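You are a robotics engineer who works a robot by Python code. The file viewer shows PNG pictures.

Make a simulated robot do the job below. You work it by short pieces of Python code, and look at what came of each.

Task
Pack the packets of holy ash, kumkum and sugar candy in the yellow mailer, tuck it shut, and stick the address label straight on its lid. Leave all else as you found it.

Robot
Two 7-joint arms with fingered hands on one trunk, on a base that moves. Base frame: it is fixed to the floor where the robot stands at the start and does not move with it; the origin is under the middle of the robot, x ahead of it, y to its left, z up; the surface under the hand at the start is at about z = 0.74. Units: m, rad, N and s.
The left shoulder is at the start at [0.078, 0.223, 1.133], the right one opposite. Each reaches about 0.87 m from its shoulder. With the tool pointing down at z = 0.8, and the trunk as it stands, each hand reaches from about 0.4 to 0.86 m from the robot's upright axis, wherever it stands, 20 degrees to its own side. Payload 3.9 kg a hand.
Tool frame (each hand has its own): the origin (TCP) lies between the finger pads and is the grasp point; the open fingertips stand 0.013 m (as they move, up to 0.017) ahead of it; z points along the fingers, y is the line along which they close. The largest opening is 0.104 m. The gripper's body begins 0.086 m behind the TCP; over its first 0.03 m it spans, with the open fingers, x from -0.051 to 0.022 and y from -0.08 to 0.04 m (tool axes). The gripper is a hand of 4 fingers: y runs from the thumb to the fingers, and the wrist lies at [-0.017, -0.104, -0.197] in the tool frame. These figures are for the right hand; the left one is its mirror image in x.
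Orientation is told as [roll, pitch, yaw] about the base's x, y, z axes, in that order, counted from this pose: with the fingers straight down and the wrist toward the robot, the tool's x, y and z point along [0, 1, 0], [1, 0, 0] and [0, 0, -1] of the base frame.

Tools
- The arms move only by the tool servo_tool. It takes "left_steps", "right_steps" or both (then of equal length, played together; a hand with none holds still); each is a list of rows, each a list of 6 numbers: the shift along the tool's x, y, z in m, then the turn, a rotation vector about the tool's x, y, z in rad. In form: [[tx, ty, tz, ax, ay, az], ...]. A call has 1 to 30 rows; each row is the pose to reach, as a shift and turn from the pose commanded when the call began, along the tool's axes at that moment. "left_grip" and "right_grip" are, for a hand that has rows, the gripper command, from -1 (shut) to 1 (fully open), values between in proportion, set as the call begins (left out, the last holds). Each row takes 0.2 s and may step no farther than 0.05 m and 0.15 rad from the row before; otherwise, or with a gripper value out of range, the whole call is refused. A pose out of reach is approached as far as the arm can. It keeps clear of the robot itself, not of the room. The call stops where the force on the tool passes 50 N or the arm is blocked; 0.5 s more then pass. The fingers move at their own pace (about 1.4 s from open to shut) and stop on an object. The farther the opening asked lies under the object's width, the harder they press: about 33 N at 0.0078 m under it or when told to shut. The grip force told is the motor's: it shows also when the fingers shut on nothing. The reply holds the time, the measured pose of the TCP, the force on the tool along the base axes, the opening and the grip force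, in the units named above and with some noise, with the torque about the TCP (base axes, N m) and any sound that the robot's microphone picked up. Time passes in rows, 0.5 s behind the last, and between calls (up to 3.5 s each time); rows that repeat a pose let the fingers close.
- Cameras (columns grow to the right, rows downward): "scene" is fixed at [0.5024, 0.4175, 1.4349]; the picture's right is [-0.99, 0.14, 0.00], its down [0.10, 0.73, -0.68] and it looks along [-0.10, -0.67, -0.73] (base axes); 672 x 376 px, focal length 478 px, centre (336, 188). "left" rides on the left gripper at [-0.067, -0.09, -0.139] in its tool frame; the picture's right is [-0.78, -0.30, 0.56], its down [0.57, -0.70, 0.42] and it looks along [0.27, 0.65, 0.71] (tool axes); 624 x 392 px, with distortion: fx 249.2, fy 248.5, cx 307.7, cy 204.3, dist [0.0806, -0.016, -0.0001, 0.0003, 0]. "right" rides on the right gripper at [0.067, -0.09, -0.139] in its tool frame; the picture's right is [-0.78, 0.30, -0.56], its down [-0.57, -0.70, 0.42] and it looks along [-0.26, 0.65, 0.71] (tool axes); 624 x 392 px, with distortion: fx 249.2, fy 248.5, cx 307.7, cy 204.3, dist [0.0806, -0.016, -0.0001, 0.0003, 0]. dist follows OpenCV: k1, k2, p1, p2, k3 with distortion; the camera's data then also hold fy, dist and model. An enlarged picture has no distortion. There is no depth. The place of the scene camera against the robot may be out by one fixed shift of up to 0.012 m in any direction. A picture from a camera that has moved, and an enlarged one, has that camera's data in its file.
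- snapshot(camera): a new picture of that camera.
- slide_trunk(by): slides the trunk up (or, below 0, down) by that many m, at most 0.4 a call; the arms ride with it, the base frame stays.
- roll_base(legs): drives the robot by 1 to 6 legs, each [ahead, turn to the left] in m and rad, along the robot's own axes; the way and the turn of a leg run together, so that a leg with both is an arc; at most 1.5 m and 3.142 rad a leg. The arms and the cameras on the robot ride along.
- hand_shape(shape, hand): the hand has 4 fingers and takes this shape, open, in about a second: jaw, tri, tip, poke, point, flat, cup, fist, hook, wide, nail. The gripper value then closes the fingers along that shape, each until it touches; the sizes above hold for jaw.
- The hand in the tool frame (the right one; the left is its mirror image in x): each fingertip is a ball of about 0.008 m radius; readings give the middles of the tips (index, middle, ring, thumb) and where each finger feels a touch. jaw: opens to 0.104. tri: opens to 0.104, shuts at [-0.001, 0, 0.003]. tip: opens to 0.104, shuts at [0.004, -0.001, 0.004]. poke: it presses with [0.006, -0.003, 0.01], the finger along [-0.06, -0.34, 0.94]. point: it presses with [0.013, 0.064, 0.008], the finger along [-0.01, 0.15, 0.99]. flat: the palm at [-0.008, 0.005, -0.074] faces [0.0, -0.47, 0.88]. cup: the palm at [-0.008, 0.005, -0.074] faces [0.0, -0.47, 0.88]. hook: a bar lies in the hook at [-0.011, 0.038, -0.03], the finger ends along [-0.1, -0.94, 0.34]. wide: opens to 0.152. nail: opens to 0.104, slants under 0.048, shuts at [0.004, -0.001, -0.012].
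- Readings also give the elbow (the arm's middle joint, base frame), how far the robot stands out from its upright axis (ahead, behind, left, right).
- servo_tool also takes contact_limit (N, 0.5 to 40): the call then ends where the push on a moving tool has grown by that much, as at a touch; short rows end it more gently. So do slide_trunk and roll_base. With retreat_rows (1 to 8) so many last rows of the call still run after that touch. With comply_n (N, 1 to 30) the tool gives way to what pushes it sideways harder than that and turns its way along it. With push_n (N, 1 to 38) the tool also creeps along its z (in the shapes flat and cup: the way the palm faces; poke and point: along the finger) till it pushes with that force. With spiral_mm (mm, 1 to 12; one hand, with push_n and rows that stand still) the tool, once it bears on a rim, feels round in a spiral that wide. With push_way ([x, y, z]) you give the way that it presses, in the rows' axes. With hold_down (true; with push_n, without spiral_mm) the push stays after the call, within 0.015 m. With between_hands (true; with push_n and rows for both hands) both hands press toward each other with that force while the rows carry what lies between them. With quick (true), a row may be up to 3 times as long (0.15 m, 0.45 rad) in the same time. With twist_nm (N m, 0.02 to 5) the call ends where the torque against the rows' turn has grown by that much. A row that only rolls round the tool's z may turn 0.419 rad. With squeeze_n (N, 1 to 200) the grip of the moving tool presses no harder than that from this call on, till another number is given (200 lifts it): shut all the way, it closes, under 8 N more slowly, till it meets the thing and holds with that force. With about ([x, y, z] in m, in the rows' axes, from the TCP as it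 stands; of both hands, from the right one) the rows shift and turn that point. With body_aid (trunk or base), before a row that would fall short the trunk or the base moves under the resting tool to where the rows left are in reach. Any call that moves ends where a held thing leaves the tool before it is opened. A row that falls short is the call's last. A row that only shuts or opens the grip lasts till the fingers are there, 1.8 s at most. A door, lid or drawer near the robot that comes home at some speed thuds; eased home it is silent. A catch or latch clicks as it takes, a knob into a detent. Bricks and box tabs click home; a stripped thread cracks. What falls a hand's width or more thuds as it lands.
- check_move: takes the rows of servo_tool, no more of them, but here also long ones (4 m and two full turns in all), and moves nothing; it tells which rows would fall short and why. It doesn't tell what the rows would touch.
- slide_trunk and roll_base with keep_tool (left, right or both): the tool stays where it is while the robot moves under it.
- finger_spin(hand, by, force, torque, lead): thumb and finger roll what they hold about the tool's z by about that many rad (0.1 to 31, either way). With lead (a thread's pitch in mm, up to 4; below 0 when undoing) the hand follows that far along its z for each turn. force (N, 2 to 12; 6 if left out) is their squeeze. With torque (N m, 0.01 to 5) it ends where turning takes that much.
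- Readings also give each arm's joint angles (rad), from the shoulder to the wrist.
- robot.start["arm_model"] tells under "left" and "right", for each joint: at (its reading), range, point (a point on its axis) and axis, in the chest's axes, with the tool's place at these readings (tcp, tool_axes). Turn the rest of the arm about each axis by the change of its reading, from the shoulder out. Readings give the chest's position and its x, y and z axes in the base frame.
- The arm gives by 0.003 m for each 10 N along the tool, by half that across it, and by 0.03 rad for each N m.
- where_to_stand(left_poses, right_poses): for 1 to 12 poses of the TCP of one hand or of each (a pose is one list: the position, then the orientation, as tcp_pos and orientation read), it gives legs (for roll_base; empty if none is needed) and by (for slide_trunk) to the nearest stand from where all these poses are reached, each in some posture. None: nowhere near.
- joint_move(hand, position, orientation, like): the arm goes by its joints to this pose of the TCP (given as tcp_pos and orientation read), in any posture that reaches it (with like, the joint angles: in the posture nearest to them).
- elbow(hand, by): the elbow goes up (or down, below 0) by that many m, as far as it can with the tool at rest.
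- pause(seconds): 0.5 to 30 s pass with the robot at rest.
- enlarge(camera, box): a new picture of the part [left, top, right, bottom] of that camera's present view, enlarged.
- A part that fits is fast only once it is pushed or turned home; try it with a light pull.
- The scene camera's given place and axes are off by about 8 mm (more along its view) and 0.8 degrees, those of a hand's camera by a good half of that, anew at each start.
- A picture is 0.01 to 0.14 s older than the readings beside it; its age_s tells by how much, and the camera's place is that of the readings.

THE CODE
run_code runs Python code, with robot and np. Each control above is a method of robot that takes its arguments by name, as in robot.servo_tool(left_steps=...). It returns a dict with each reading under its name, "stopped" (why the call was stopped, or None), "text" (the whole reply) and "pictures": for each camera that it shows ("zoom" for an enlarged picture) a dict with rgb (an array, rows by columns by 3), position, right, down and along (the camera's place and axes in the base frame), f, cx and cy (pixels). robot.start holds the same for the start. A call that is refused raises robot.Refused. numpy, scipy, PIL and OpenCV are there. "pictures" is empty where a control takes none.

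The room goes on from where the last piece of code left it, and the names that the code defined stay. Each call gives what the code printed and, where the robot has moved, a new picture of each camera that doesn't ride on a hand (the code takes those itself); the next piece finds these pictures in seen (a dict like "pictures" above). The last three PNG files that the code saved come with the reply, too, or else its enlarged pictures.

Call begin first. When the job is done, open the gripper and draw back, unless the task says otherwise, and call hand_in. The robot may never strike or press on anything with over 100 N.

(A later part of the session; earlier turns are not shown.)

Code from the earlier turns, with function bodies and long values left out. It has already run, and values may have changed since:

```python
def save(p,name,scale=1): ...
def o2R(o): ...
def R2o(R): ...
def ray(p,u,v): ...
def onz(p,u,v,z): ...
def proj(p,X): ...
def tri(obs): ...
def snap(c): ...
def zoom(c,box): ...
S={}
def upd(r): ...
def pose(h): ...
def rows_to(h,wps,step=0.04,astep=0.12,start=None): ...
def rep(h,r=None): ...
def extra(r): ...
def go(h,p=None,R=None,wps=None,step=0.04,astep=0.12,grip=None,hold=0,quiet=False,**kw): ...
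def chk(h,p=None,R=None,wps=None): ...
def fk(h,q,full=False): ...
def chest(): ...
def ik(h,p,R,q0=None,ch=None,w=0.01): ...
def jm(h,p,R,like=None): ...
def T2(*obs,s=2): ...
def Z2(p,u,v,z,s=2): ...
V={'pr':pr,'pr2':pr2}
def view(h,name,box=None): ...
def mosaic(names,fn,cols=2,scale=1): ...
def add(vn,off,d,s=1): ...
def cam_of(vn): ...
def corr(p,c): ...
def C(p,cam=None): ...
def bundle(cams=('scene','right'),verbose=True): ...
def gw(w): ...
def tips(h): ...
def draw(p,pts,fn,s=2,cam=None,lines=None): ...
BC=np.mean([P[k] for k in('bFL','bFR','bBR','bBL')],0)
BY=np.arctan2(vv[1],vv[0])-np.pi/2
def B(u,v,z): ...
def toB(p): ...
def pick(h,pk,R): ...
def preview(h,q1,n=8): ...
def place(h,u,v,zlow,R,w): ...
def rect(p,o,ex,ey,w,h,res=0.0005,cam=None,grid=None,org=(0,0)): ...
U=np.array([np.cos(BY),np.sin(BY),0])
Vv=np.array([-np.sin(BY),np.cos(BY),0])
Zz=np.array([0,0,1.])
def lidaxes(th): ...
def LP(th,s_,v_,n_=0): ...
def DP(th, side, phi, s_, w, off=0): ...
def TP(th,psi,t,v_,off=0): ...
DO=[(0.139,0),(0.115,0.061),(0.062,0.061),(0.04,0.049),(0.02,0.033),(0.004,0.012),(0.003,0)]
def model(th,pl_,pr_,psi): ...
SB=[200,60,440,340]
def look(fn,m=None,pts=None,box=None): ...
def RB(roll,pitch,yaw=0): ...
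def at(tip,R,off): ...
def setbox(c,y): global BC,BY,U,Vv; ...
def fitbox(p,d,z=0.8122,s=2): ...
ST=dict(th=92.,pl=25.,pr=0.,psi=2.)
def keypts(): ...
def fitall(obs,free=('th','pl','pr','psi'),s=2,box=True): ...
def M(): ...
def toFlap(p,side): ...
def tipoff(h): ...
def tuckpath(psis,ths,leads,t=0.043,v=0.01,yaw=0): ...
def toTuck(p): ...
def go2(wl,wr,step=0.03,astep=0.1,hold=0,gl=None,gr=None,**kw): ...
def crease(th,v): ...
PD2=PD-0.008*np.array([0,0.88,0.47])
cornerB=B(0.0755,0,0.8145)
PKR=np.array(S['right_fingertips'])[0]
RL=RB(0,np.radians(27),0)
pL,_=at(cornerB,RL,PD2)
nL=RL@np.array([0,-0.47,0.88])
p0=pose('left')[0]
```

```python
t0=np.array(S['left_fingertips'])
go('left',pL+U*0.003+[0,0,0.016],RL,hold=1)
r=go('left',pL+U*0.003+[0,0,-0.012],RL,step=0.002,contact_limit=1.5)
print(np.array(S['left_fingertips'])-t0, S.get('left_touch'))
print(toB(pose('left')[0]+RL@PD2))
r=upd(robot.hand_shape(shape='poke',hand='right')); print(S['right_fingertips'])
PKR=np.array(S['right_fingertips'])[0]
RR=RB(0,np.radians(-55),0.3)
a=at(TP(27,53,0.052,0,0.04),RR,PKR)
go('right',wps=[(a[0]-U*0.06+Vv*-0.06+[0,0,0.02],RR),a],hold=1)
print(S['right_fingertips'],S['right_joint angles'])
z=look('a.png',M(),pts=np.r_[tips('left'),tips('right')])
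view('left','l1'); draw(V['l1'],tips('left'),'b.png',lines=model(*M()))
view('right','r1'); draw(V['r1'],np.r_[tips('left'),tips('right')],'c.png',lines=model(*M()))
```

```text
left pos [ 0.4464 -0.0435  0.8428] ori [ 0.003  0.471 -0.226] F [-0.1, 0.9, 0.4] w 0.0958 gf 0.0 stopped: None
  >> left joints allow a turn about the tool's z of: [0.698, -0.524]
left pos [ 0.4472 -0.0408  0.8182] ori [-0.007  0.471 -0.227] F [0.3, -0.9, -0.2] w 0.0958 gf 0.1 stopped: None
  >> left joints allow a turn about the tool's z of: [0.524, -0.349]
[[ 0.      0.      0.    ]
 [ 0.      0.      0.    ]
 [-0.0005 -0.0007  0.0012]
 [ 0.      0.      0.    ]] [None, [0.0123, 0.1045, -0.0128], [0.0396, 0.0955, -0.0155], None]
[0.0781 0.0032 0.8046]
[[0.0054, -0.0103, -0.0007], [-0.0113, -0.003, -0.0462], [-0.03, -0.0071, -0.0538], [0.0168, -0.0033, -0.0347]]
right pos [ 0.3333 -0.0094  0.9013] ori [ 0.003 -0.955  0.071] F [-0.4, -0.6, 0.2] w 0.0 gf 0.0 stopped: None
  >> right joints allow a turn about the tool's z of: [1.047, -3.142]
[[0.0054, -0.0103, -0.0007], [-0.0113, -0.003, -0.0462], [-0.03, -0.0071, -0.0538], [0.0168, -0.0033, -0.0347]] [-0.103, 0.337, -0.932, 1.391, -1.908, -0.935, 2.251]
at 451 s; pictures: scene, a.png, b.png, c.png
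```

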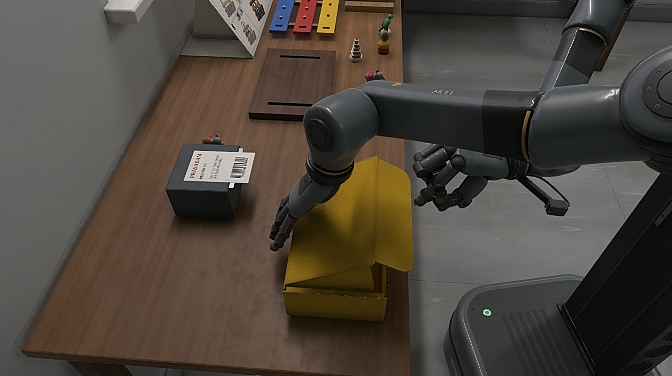

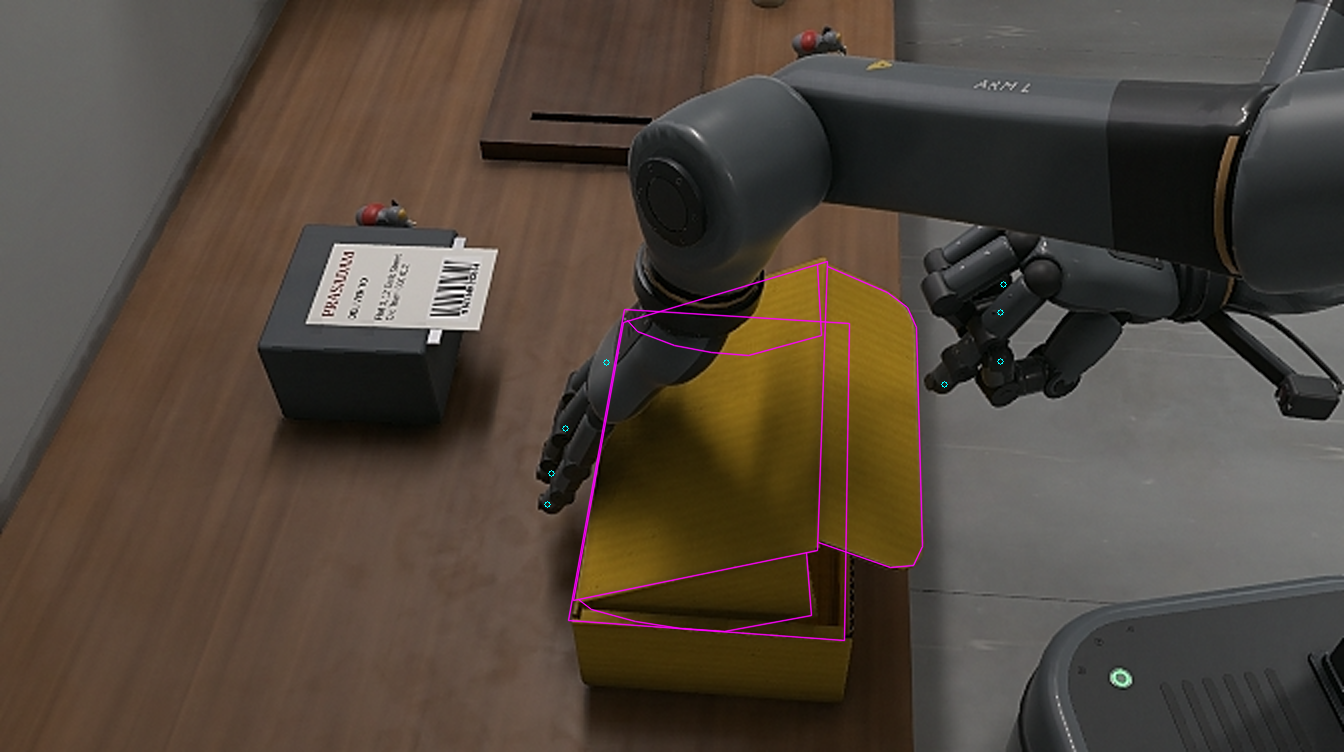

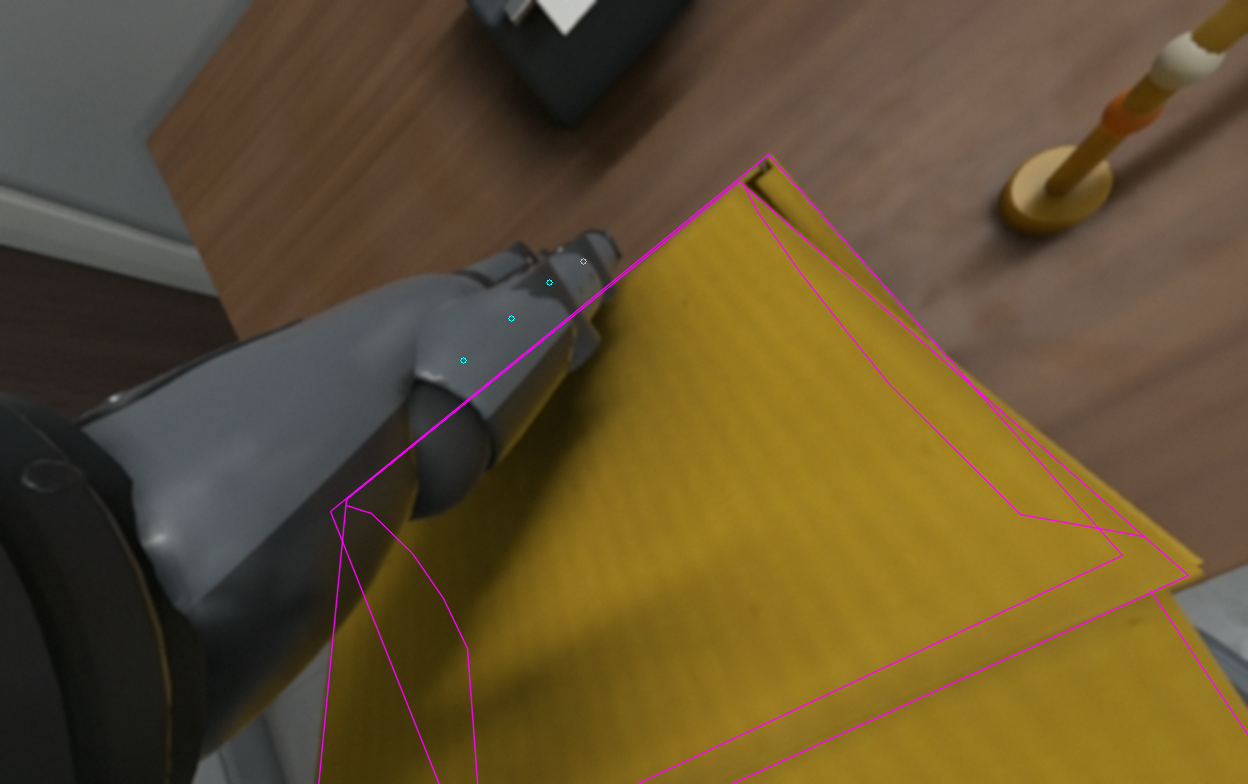

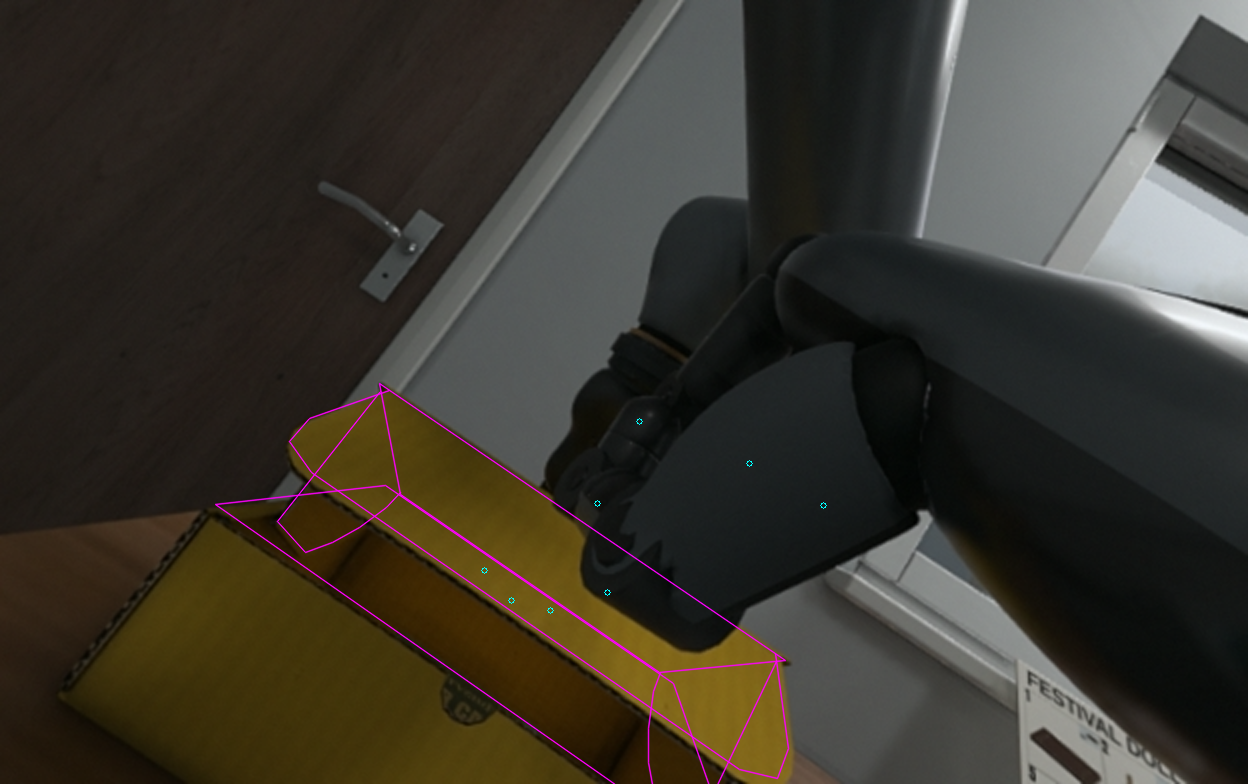

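```python
def touch(r,h): return r.get(h+'_touch')
t0=np.array(S['left_fingertips'])
for i in range(5):
    p,R=pose('left')
    pc=pL+U*(0.003-0.002*(i+1))+[0,0,-0.010-0.0005*(i+1)]
    r=go('left',pc,RL,step=0.002,hold=2,quiet=True)
    d=np.array(S['left_fingertips'])-t0
    print(i,toB(pose('left')[0]+RL@PD2),np.round(d@np.array([0,0.47,-0.88]),4),touch(r,'left'),r.get('left_mean force'))
    if touch(r,'left') and sum(x is not None for x in touch(r,'left'))>=2: break
z=look('a.png',M(),pts=np.r_[tips('left'),tips('right')])
```

```text
0 [ 0.077  -0.0002  0.8032] [0.     0.     0.0007 0.    ] None [0.17, 0.05, 0.09]
1 [ 0.0738 -0.0015  0.8019] [0.     0.     0.0024 0.    ] None [-0.31, -0.09, -0.22]
2 [0.0727 0.0018 0.8036] [0.     0.     0.0024 0.    ] None [0.29, -0.08, 0.29]
3 [ 0.0687 -0.0011  0.8032] [0.     0.     0.0024 0.    ] None [-0.17, 0.2, -0.09]
4 [ 0.069  -0.0008  0.8029] [0.     0.     0.0024 0.    ] None [-0.28, 0.13, 0.14]
at 458 s; pictures: scene, a.png
```

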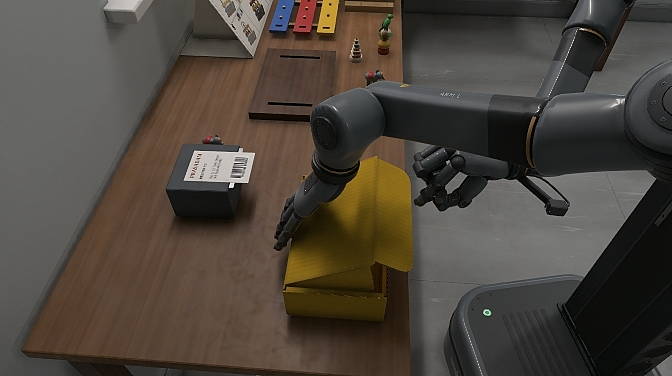

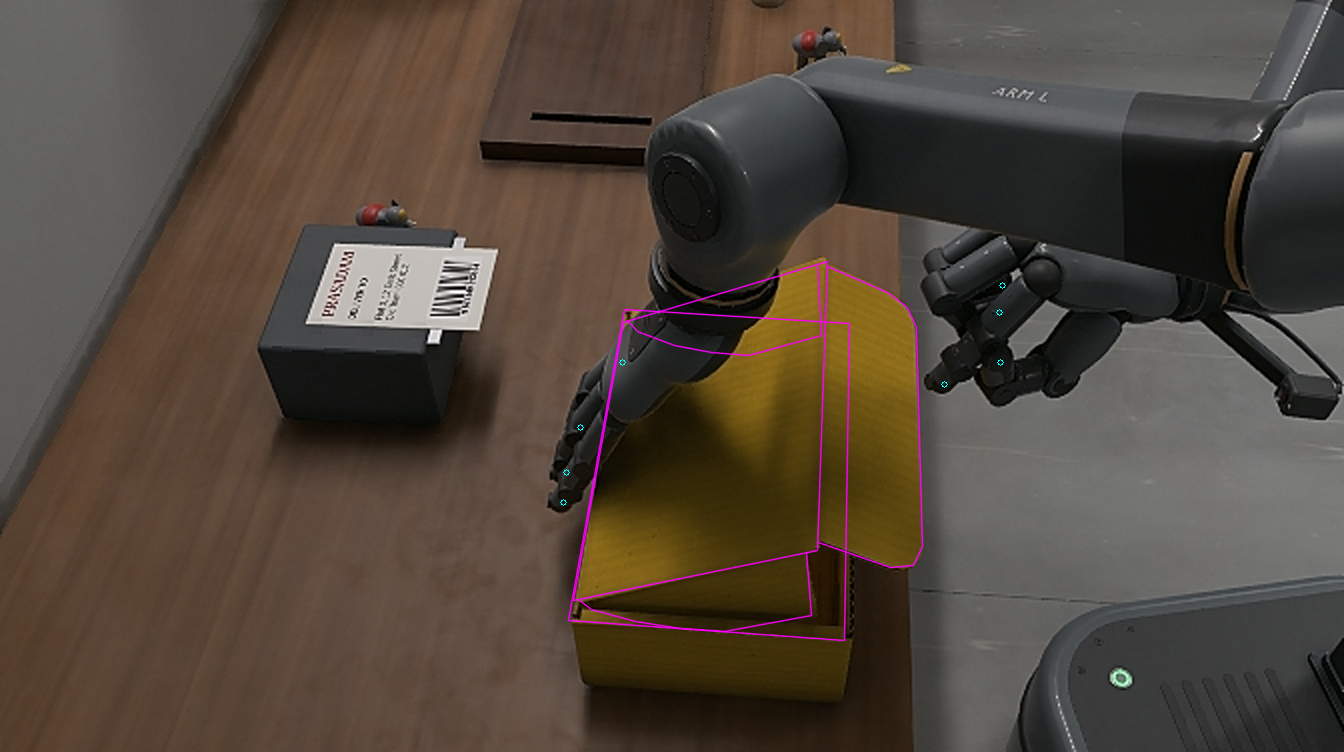

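```python
print(toB(tips('left')))
z=look('a.png',None,pts=tips('left'),box=[250,180,350,280])
z=zoom('left',[230,80,370,190]); save(z,'b.png',2)
```

```text
[[ 0.0917 -0.0287  0.7956]
 [ 0.0969 -0.0014  0.7852]
 [ 0.0938  0.0272  0.7939]
 [ 0.0664 -0.0527  0.8332]]
at 458 s; pictures: a.png, b.png
```

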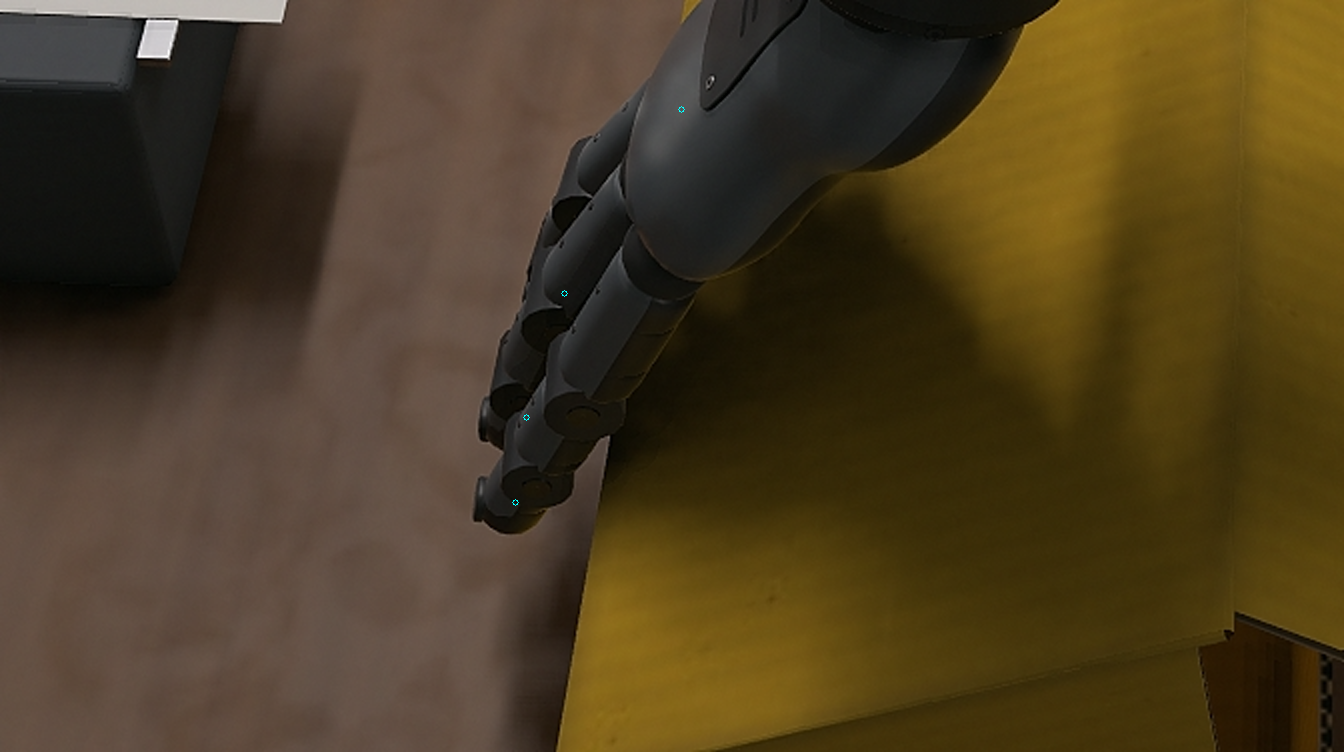

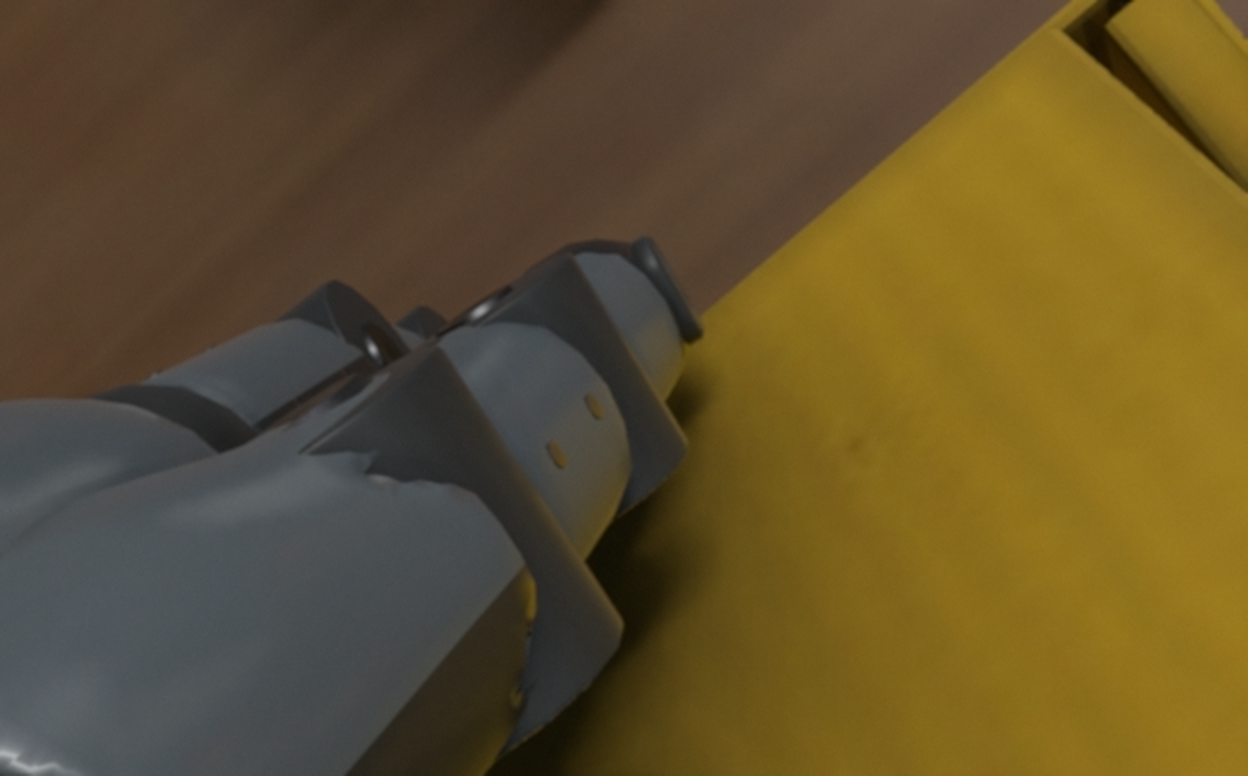

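```python
t0=np.array(S['left_fingertips'])
for i in range(4):
    pc=pL+U*(-0.007-0.002*(i+1))+[0,0,-0.0125]
    r=go('left',pc,RL,step=0.002,hold=2,quiet=True)
    d=np.array(S['left_fingertips'])-t0
    print(i,toB(pose('left')[0]+RL@PD2),np.round(d@np.array([0,0.47,-0.88]),4),touch(r,'left'),r.get('left_mean force'))
    if touch(r,'left') or np.abs(d).max()>0.0008: break
print(toB(tips('left')))
z=look('a.png',M(),pts=np.r_[tips('left'),tips('right')])
```

```text
0 [0.0669 0.0012 0.801 ] [ 0.      0.     -0.0006  0.    ] None [0.35, -0.03, -0.13]
1 [ 0.064  -0.0012  0.8028] [ 0.      0.     -0.0006  0.    ] None [0.26, -0.02, -0.33]
2 [0.0624 0.0018 0.8014] [ 0.      0.     -0.0006  0.    ] [[-0.0162, 0.0753, -0.0354], None, None, None] [0.9, -0.13, 0.93]
[[ 0.0851 -0.026   0.7943]
 [ 0.0903  0.0013  0.7839]
 [ 0.0864  0.0301  0.7924]
 [ 0.0597 -0.05    0.832 ]]
at 462 s; pictures: scene, a.png
```

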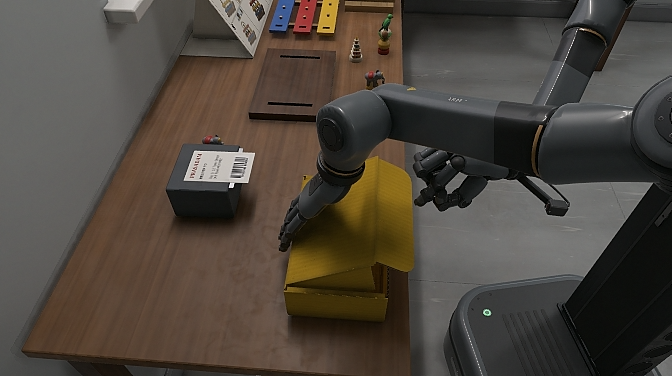

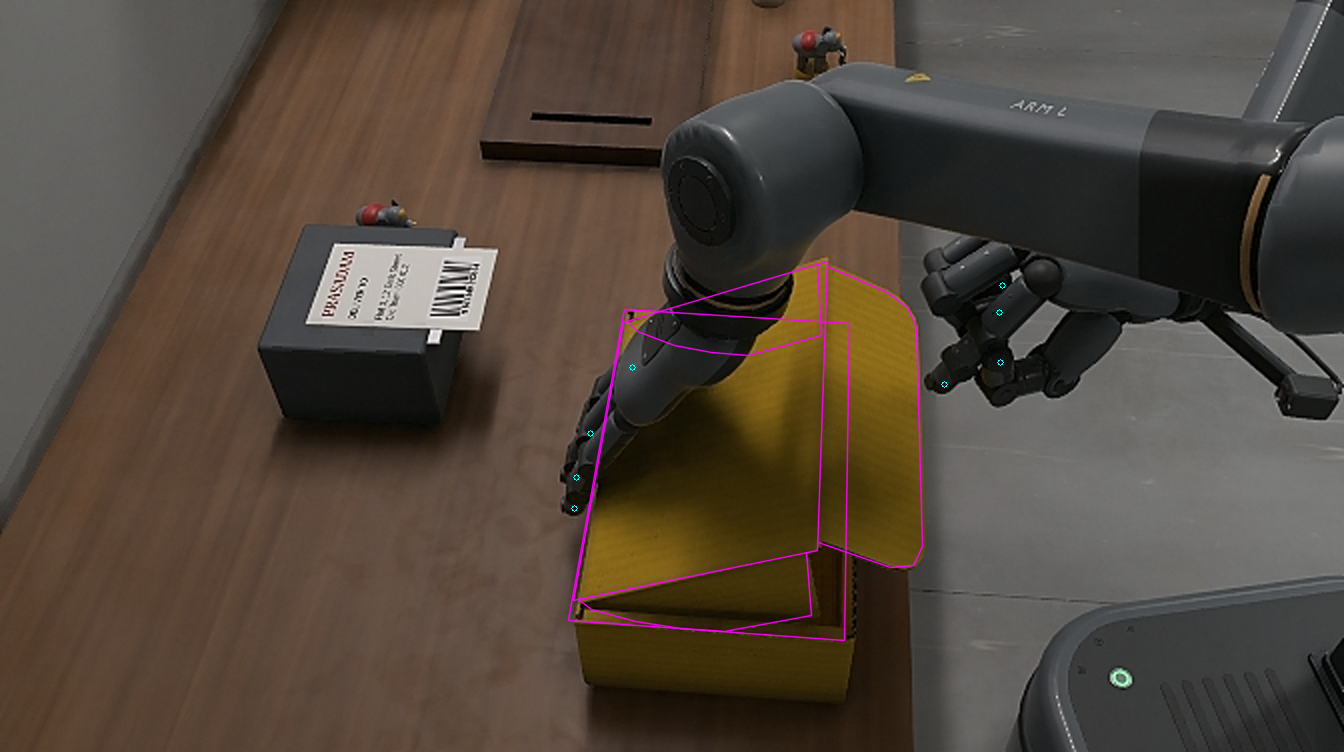

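```python
setbox(BC[:2]-0.002*U[:2],BY)
def RRp(psi): return RB(0,np.radians(-55-10*np.clip((psi-53)/54,0,1)),0.3)
def tk(th,psi,t,off=0.0095,du=0,dz=0): return at(TP(th,psi,t,0,off)+U*du+Zz*dz,RRp(psi),PKR)
go('right',wps=[tk(27,53,0.055,0.016)],step=0.01,hold=1)
wps=[tk(27,53,0.054)]+[tk(28,p,0.054-0.006*(p-53)/54) for p in np.arange(56,76,2.5)]
r=go('right',wps=wps,step=0.003,hold=3,contact_limit=8)
print(toB(tips('right')[0]),S['right_fingertips'][0],r.get('right_touch'),r.get('left_touch'),r.get('left_mean force'))
z=look('a.png',(28,92,89,75),pts=np.r_[tips('left'),tips('right')])
view('right','r1'); draw(V['r1'],tips('right'),'c.png',lines=model(28,92,89,75))
```

```text
right pos [ 0.3414 -0.0113  0.8794] ori [ 0.001 -0.966  0.074] F [-0.5, -0.2, 0.1] w 0.0 gf 0.1 stopped: None
  >> left_touch: [[-0.0149, 0.0728, -0.0327], -, -, -] | right joints allow a turn about the tool's z of: [1.047, -2.967]
right pos [ 0.3526 -0.0157  0.8585] ori [-0.008 -1.024  0.082] F [0.1, 0.2, 1.0] w 0.0 gf 0.0 stopped: None
  >> left_mean force: [1.18, 0.12, -0.2] | left_touch: [[-0.0148, 0.0749, -0.0347], -, -, -] | right_mean force: [-0.74, 0.17, 0.4] | right_touch: [[0.0031, 0.0071, 0.0127], -, -, -] | right joints allow a turn about the tool's z of: [1.047, -2.967]
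[-0.0882  0.004   0.8597] [0.0072, 0.0041, 0.0043] [[0.0031, 0.0071, 0.0127], None, None, None] [[-0.0148, 0.0749, -0.0347], None, None, None] [1.18, 0.12, -0.2]
at 467 s; pictures: scene, a.png, c.png
```

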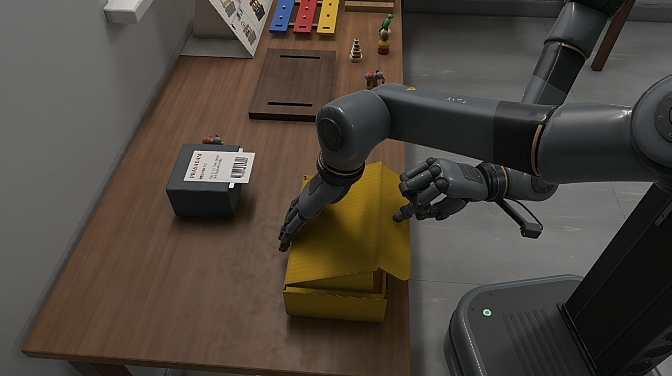

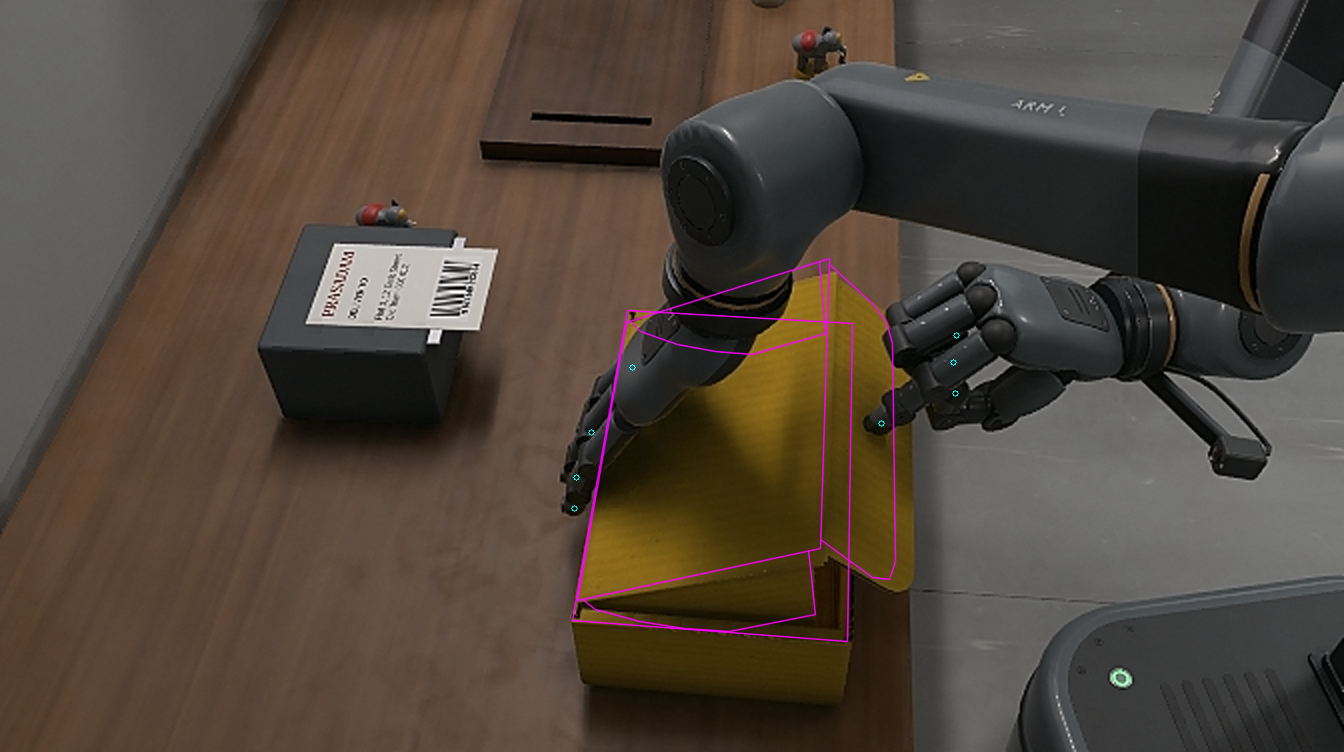

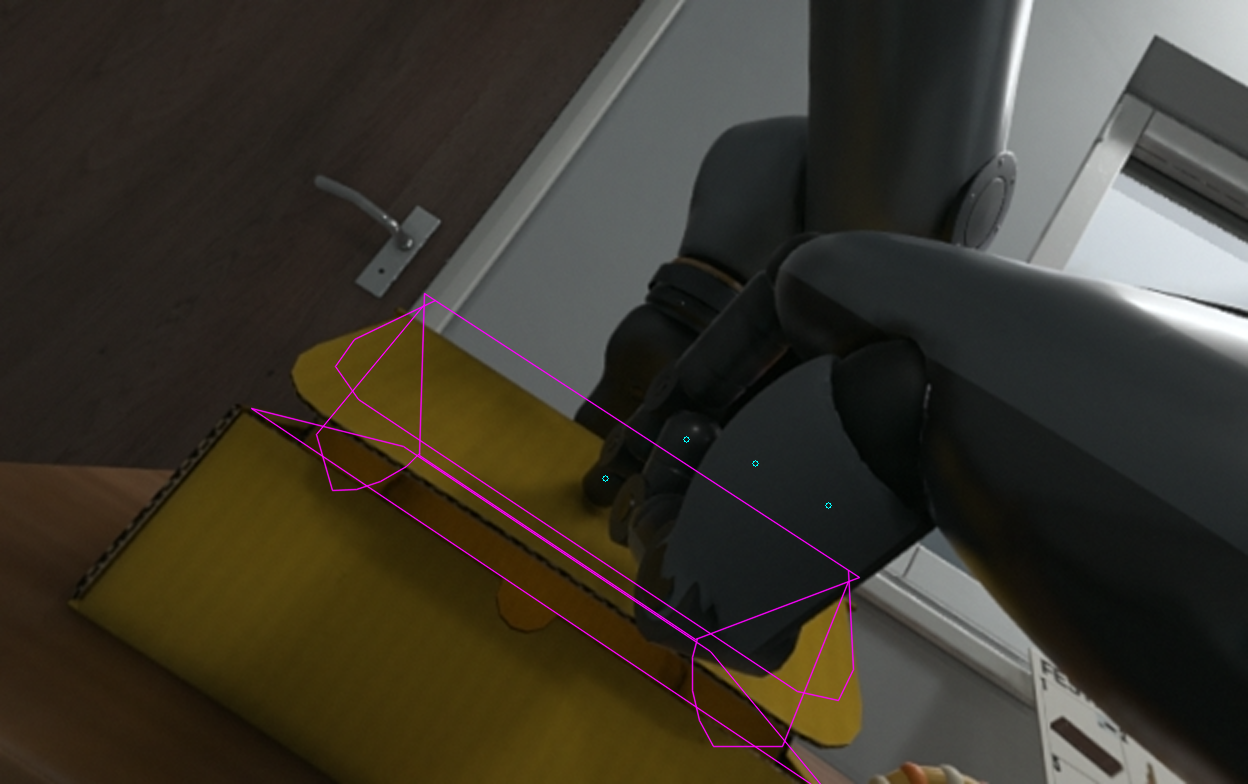

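```python
fitall([(z,{'TL':(828,556),'TR':(836,272),'KLs':(893,591),'KL':(913,575),'FL':(852,642),'BL':(573,621),'BR':(628,311)}),
        (V['r1'],{'TL':(400,310),'KL':(300,400),'KLs':(298,355),'FL':(238,404),'FLb':(70,603)})],free=('th','psi'))
print(toTuck(tips('right')[0]), toB(tips('right')))
print(S['right_fingertips'],S['right_grip_width'],S['right_finger_force'])
draw(z,tips('right'),'a.png',lines=model(*M())); draw(V['r1'],tips('right'),'c.png',lines=model(*M()))
```

```text
box [ 0.4412 -0.0295] -0.2216 moved [-0.0249 -0.0033] 0.1 {'th': 22.7, 'pl': 92, 'pr': 89, 'psi': 65.5} res mm [ 3.4  4.5  2.1  1.8 -1.2 -0.2  0.9 -0.3  0.3  0.8  1.9  1.8  0.4  1.1
 -2.1 -1.3  4.8  4.8  6.1 -1.2  1.6  0.6  3.  -5. ]
[0.0295 0.0008 0.0099] [[-0.0891  0.0008  0.8569]
 [-0.1256 -0.0288  0.8801]
 [-0.1284 -0.0492  0.8806]
 [-0.1263 -0.0101  0.8754]]
[[0.0064, 0.0001, 0.003], [-0.0113, -0.003, -0.0462], [-0.03, -0.0071, -0.0538], [0.0068, -0.0044, -0.0397]] 0.0 0.0
at 467 s; pictures: a.png, c.png
```

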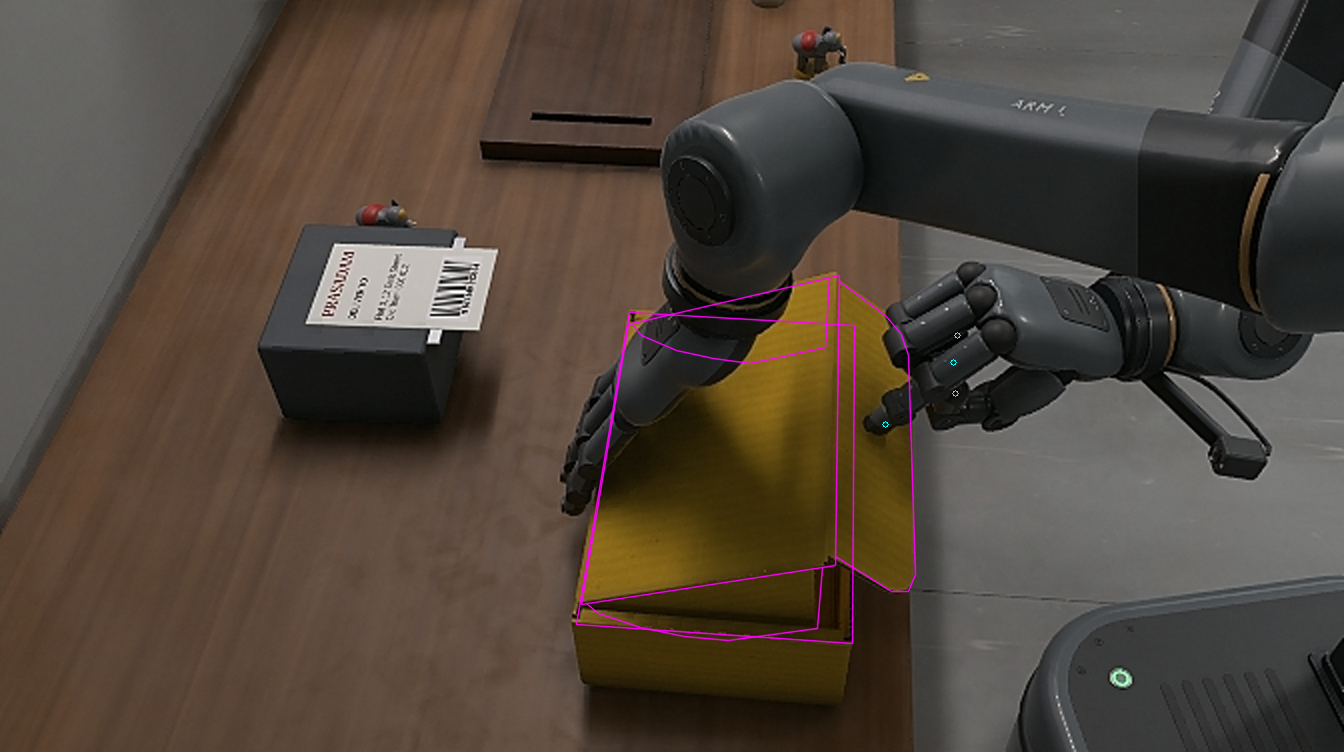

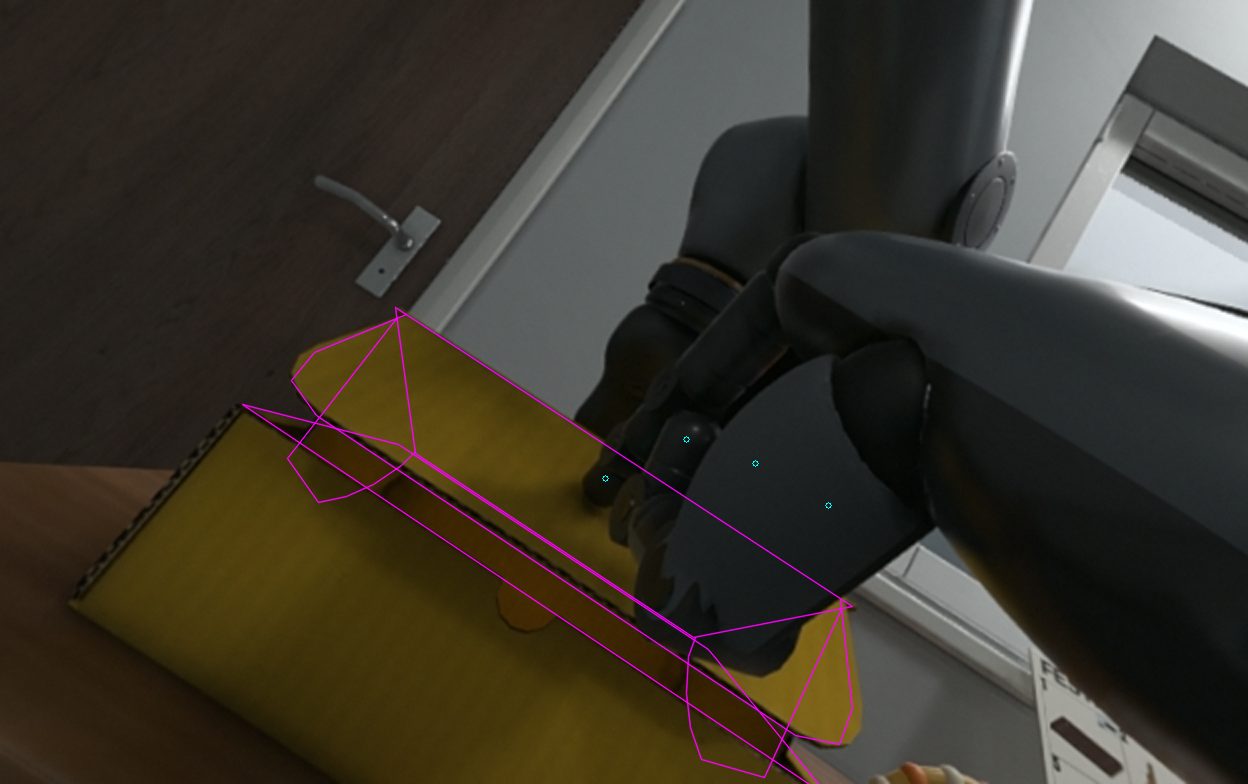

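```python
setbox([0.4425,-0.0312],-0.2235)
p,R=pose('right')
go('right',p-U*0.018+Zz*0.018,R,step=0.006,hold=2)
print(S['right_fingertips'])
PKR=np.array([0.0064,-0.001,0.003])
z=look('a.png',(27,92,89,53),pts=np.r_[tips('left'),tips('right')])
view('right','r1'); draw(V['r1'],tips('right'),'c.png',lines=model(27,92,89,53))
print(S['right_fingertips'])
```

```text
right pos [ 0.3354 -0.0119  0.8761] ori [-0.008 -1.02   0.083] F [0.2, -0.5, -0.7] w 0.0 gf 0.1 stopped: None
  >> left_mean force: [0.71, -0.03, 0.66] | right_mean force: [0.03, 0.05, -0.29] | right joints allow a turn about the tool's z of: [1.047, -3.142]
[[0.0075, -0.0005, 0.0025], [-0.0113, -0.003, -0.0462], [-0.03, -0.0071, -0.0538], [0.0068, -0.0044, -0.0397]]
[[0.0075, -0.0005, 0.0025], [-0.0113, -0.003, -0.0462], [-0.03, -0.0071, -0.0538], [0.0068, -0.0044, -0.0397]]
at 469 s; pictures: scene, a.png, c.png
```

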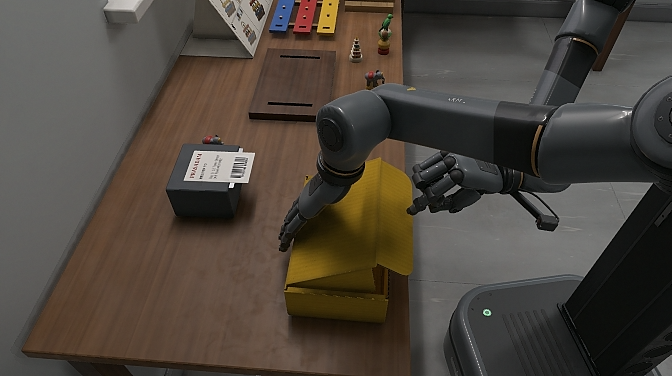

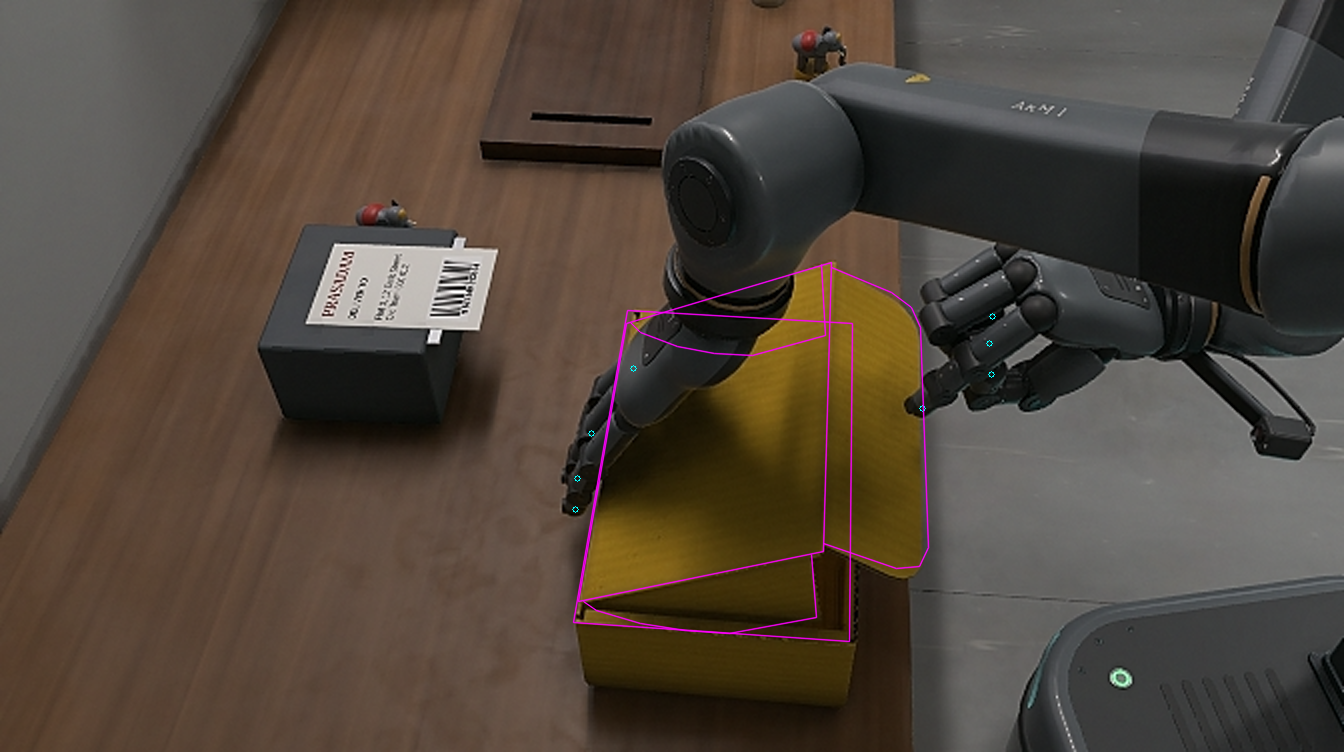

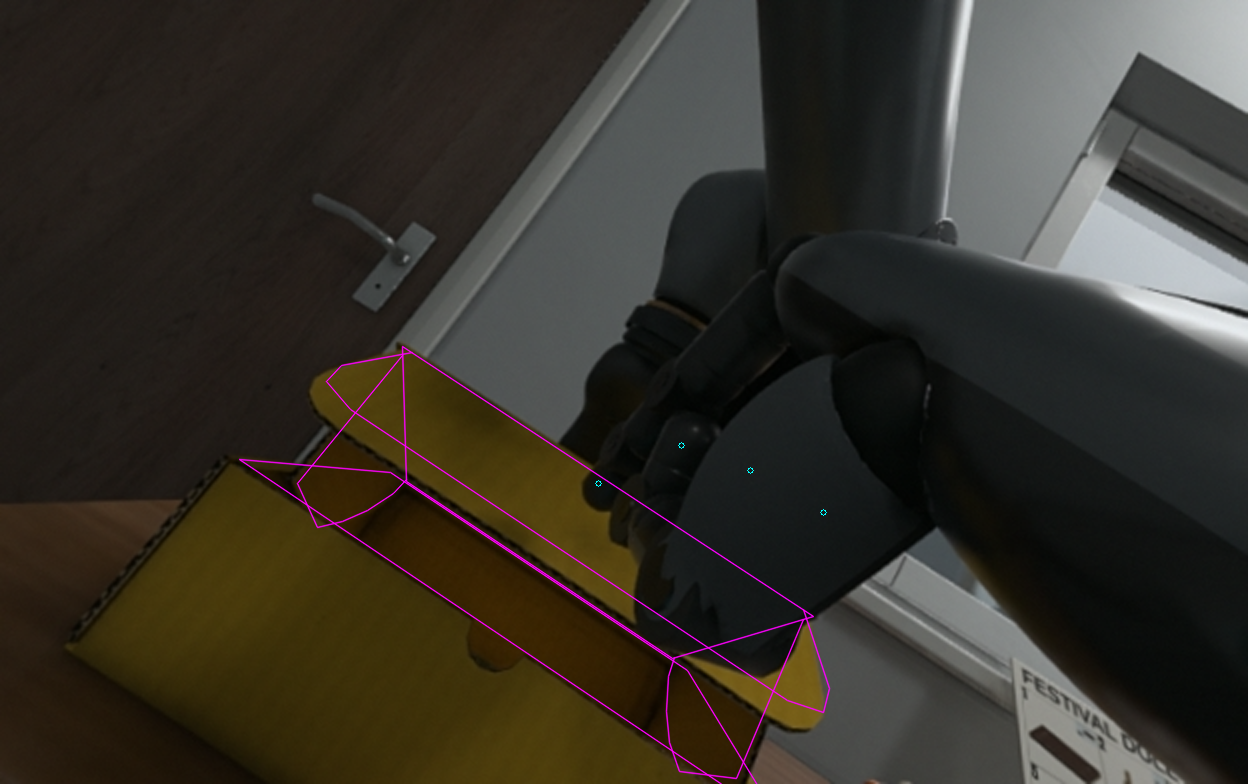

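```python
fitall([(z,{'TR':(835,263),'KL':(920,562),'FL':(856,643),'BL':(576,621),'BR':(632,311)}),
        (V['r1'],{'TL':(398,345),'KL':(322,420),'FL':(226,458),'FLb':(66,647)})],free=('th','psi'))
PKR=np.array([0.007,0.0,0.003])
th0,ps0=ST['th'],ST['psi']
go('right',wps=[tk(th0,ps0,0.056,0.018)],step=0.01,hold=1)
wps=[tk(th0,ps0,0.055)]+[tk(th0+(28.5-th0)*(p-ps0)/(88-ps0),p,0.055-0.003*(p-ps0)/25) for p in np.linspace(ps0+2.5,88,10)]
r=go('right',wps=wps,step=0.003,hold=3,contact_limit=8)
print(toB(tips('right')[0]),S['right_fingertips'][0])
z=look('a.png',(28.5,92,89,88),pts=np.r_[tips('left'),tips('right')])
view('right','r1'); draw(V['r1'],tips('right'),'c.png',lines=model(28.5,92,89,88))
```

```text
box [ 0.4391 -0.0288] -0.2256 moved [-0.0271 -0.0026] -0.1 {'th': 27.2, 'pl': 92, 'pr': 89, 'psi': 63.5} res mm [ 1.4  0.2  0.8 -1.2 -0.1  0.8  2.1  1.9  0.5  1.2 -0.9 -2.2  2.1  3.9
  0.7 -0.6  2.2 -4.8]
right pos [ 0.3268 -0.0113  0.8635] ori [ 0.    -0.998  0.07 ] F [0.0, 0.1, 0.3] w 0.0 gf 0.1 stopped: None
  >> right joints allow a turn about the tool's z of: [1.222, -3.142]
right pos [ 0.3507 -0.0148  0.8453] ori [ 0.002 -1.074  0.072] F [-0.7, 0.6, 0.3] w 0.0 gf 0.2 stopped: None
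  >> left_mean force: [2.15, -0.05, 0.96] | left_touch: [-, -, [0.0362, 0.072, -0.0314], -] | right_mean force: [-0.77, 0.45, 0.53] | right_touch: [[0.0013, -0.0055, 0.0086], -, -, -] | right joints allow a turn about the tool's z of: [0.698, -2.967]
[-0.0954 -0.002   0.8391] [0.0057, -0.0077, -0.0011]
at 474 s; pictures: scene, a.png, c.png
```

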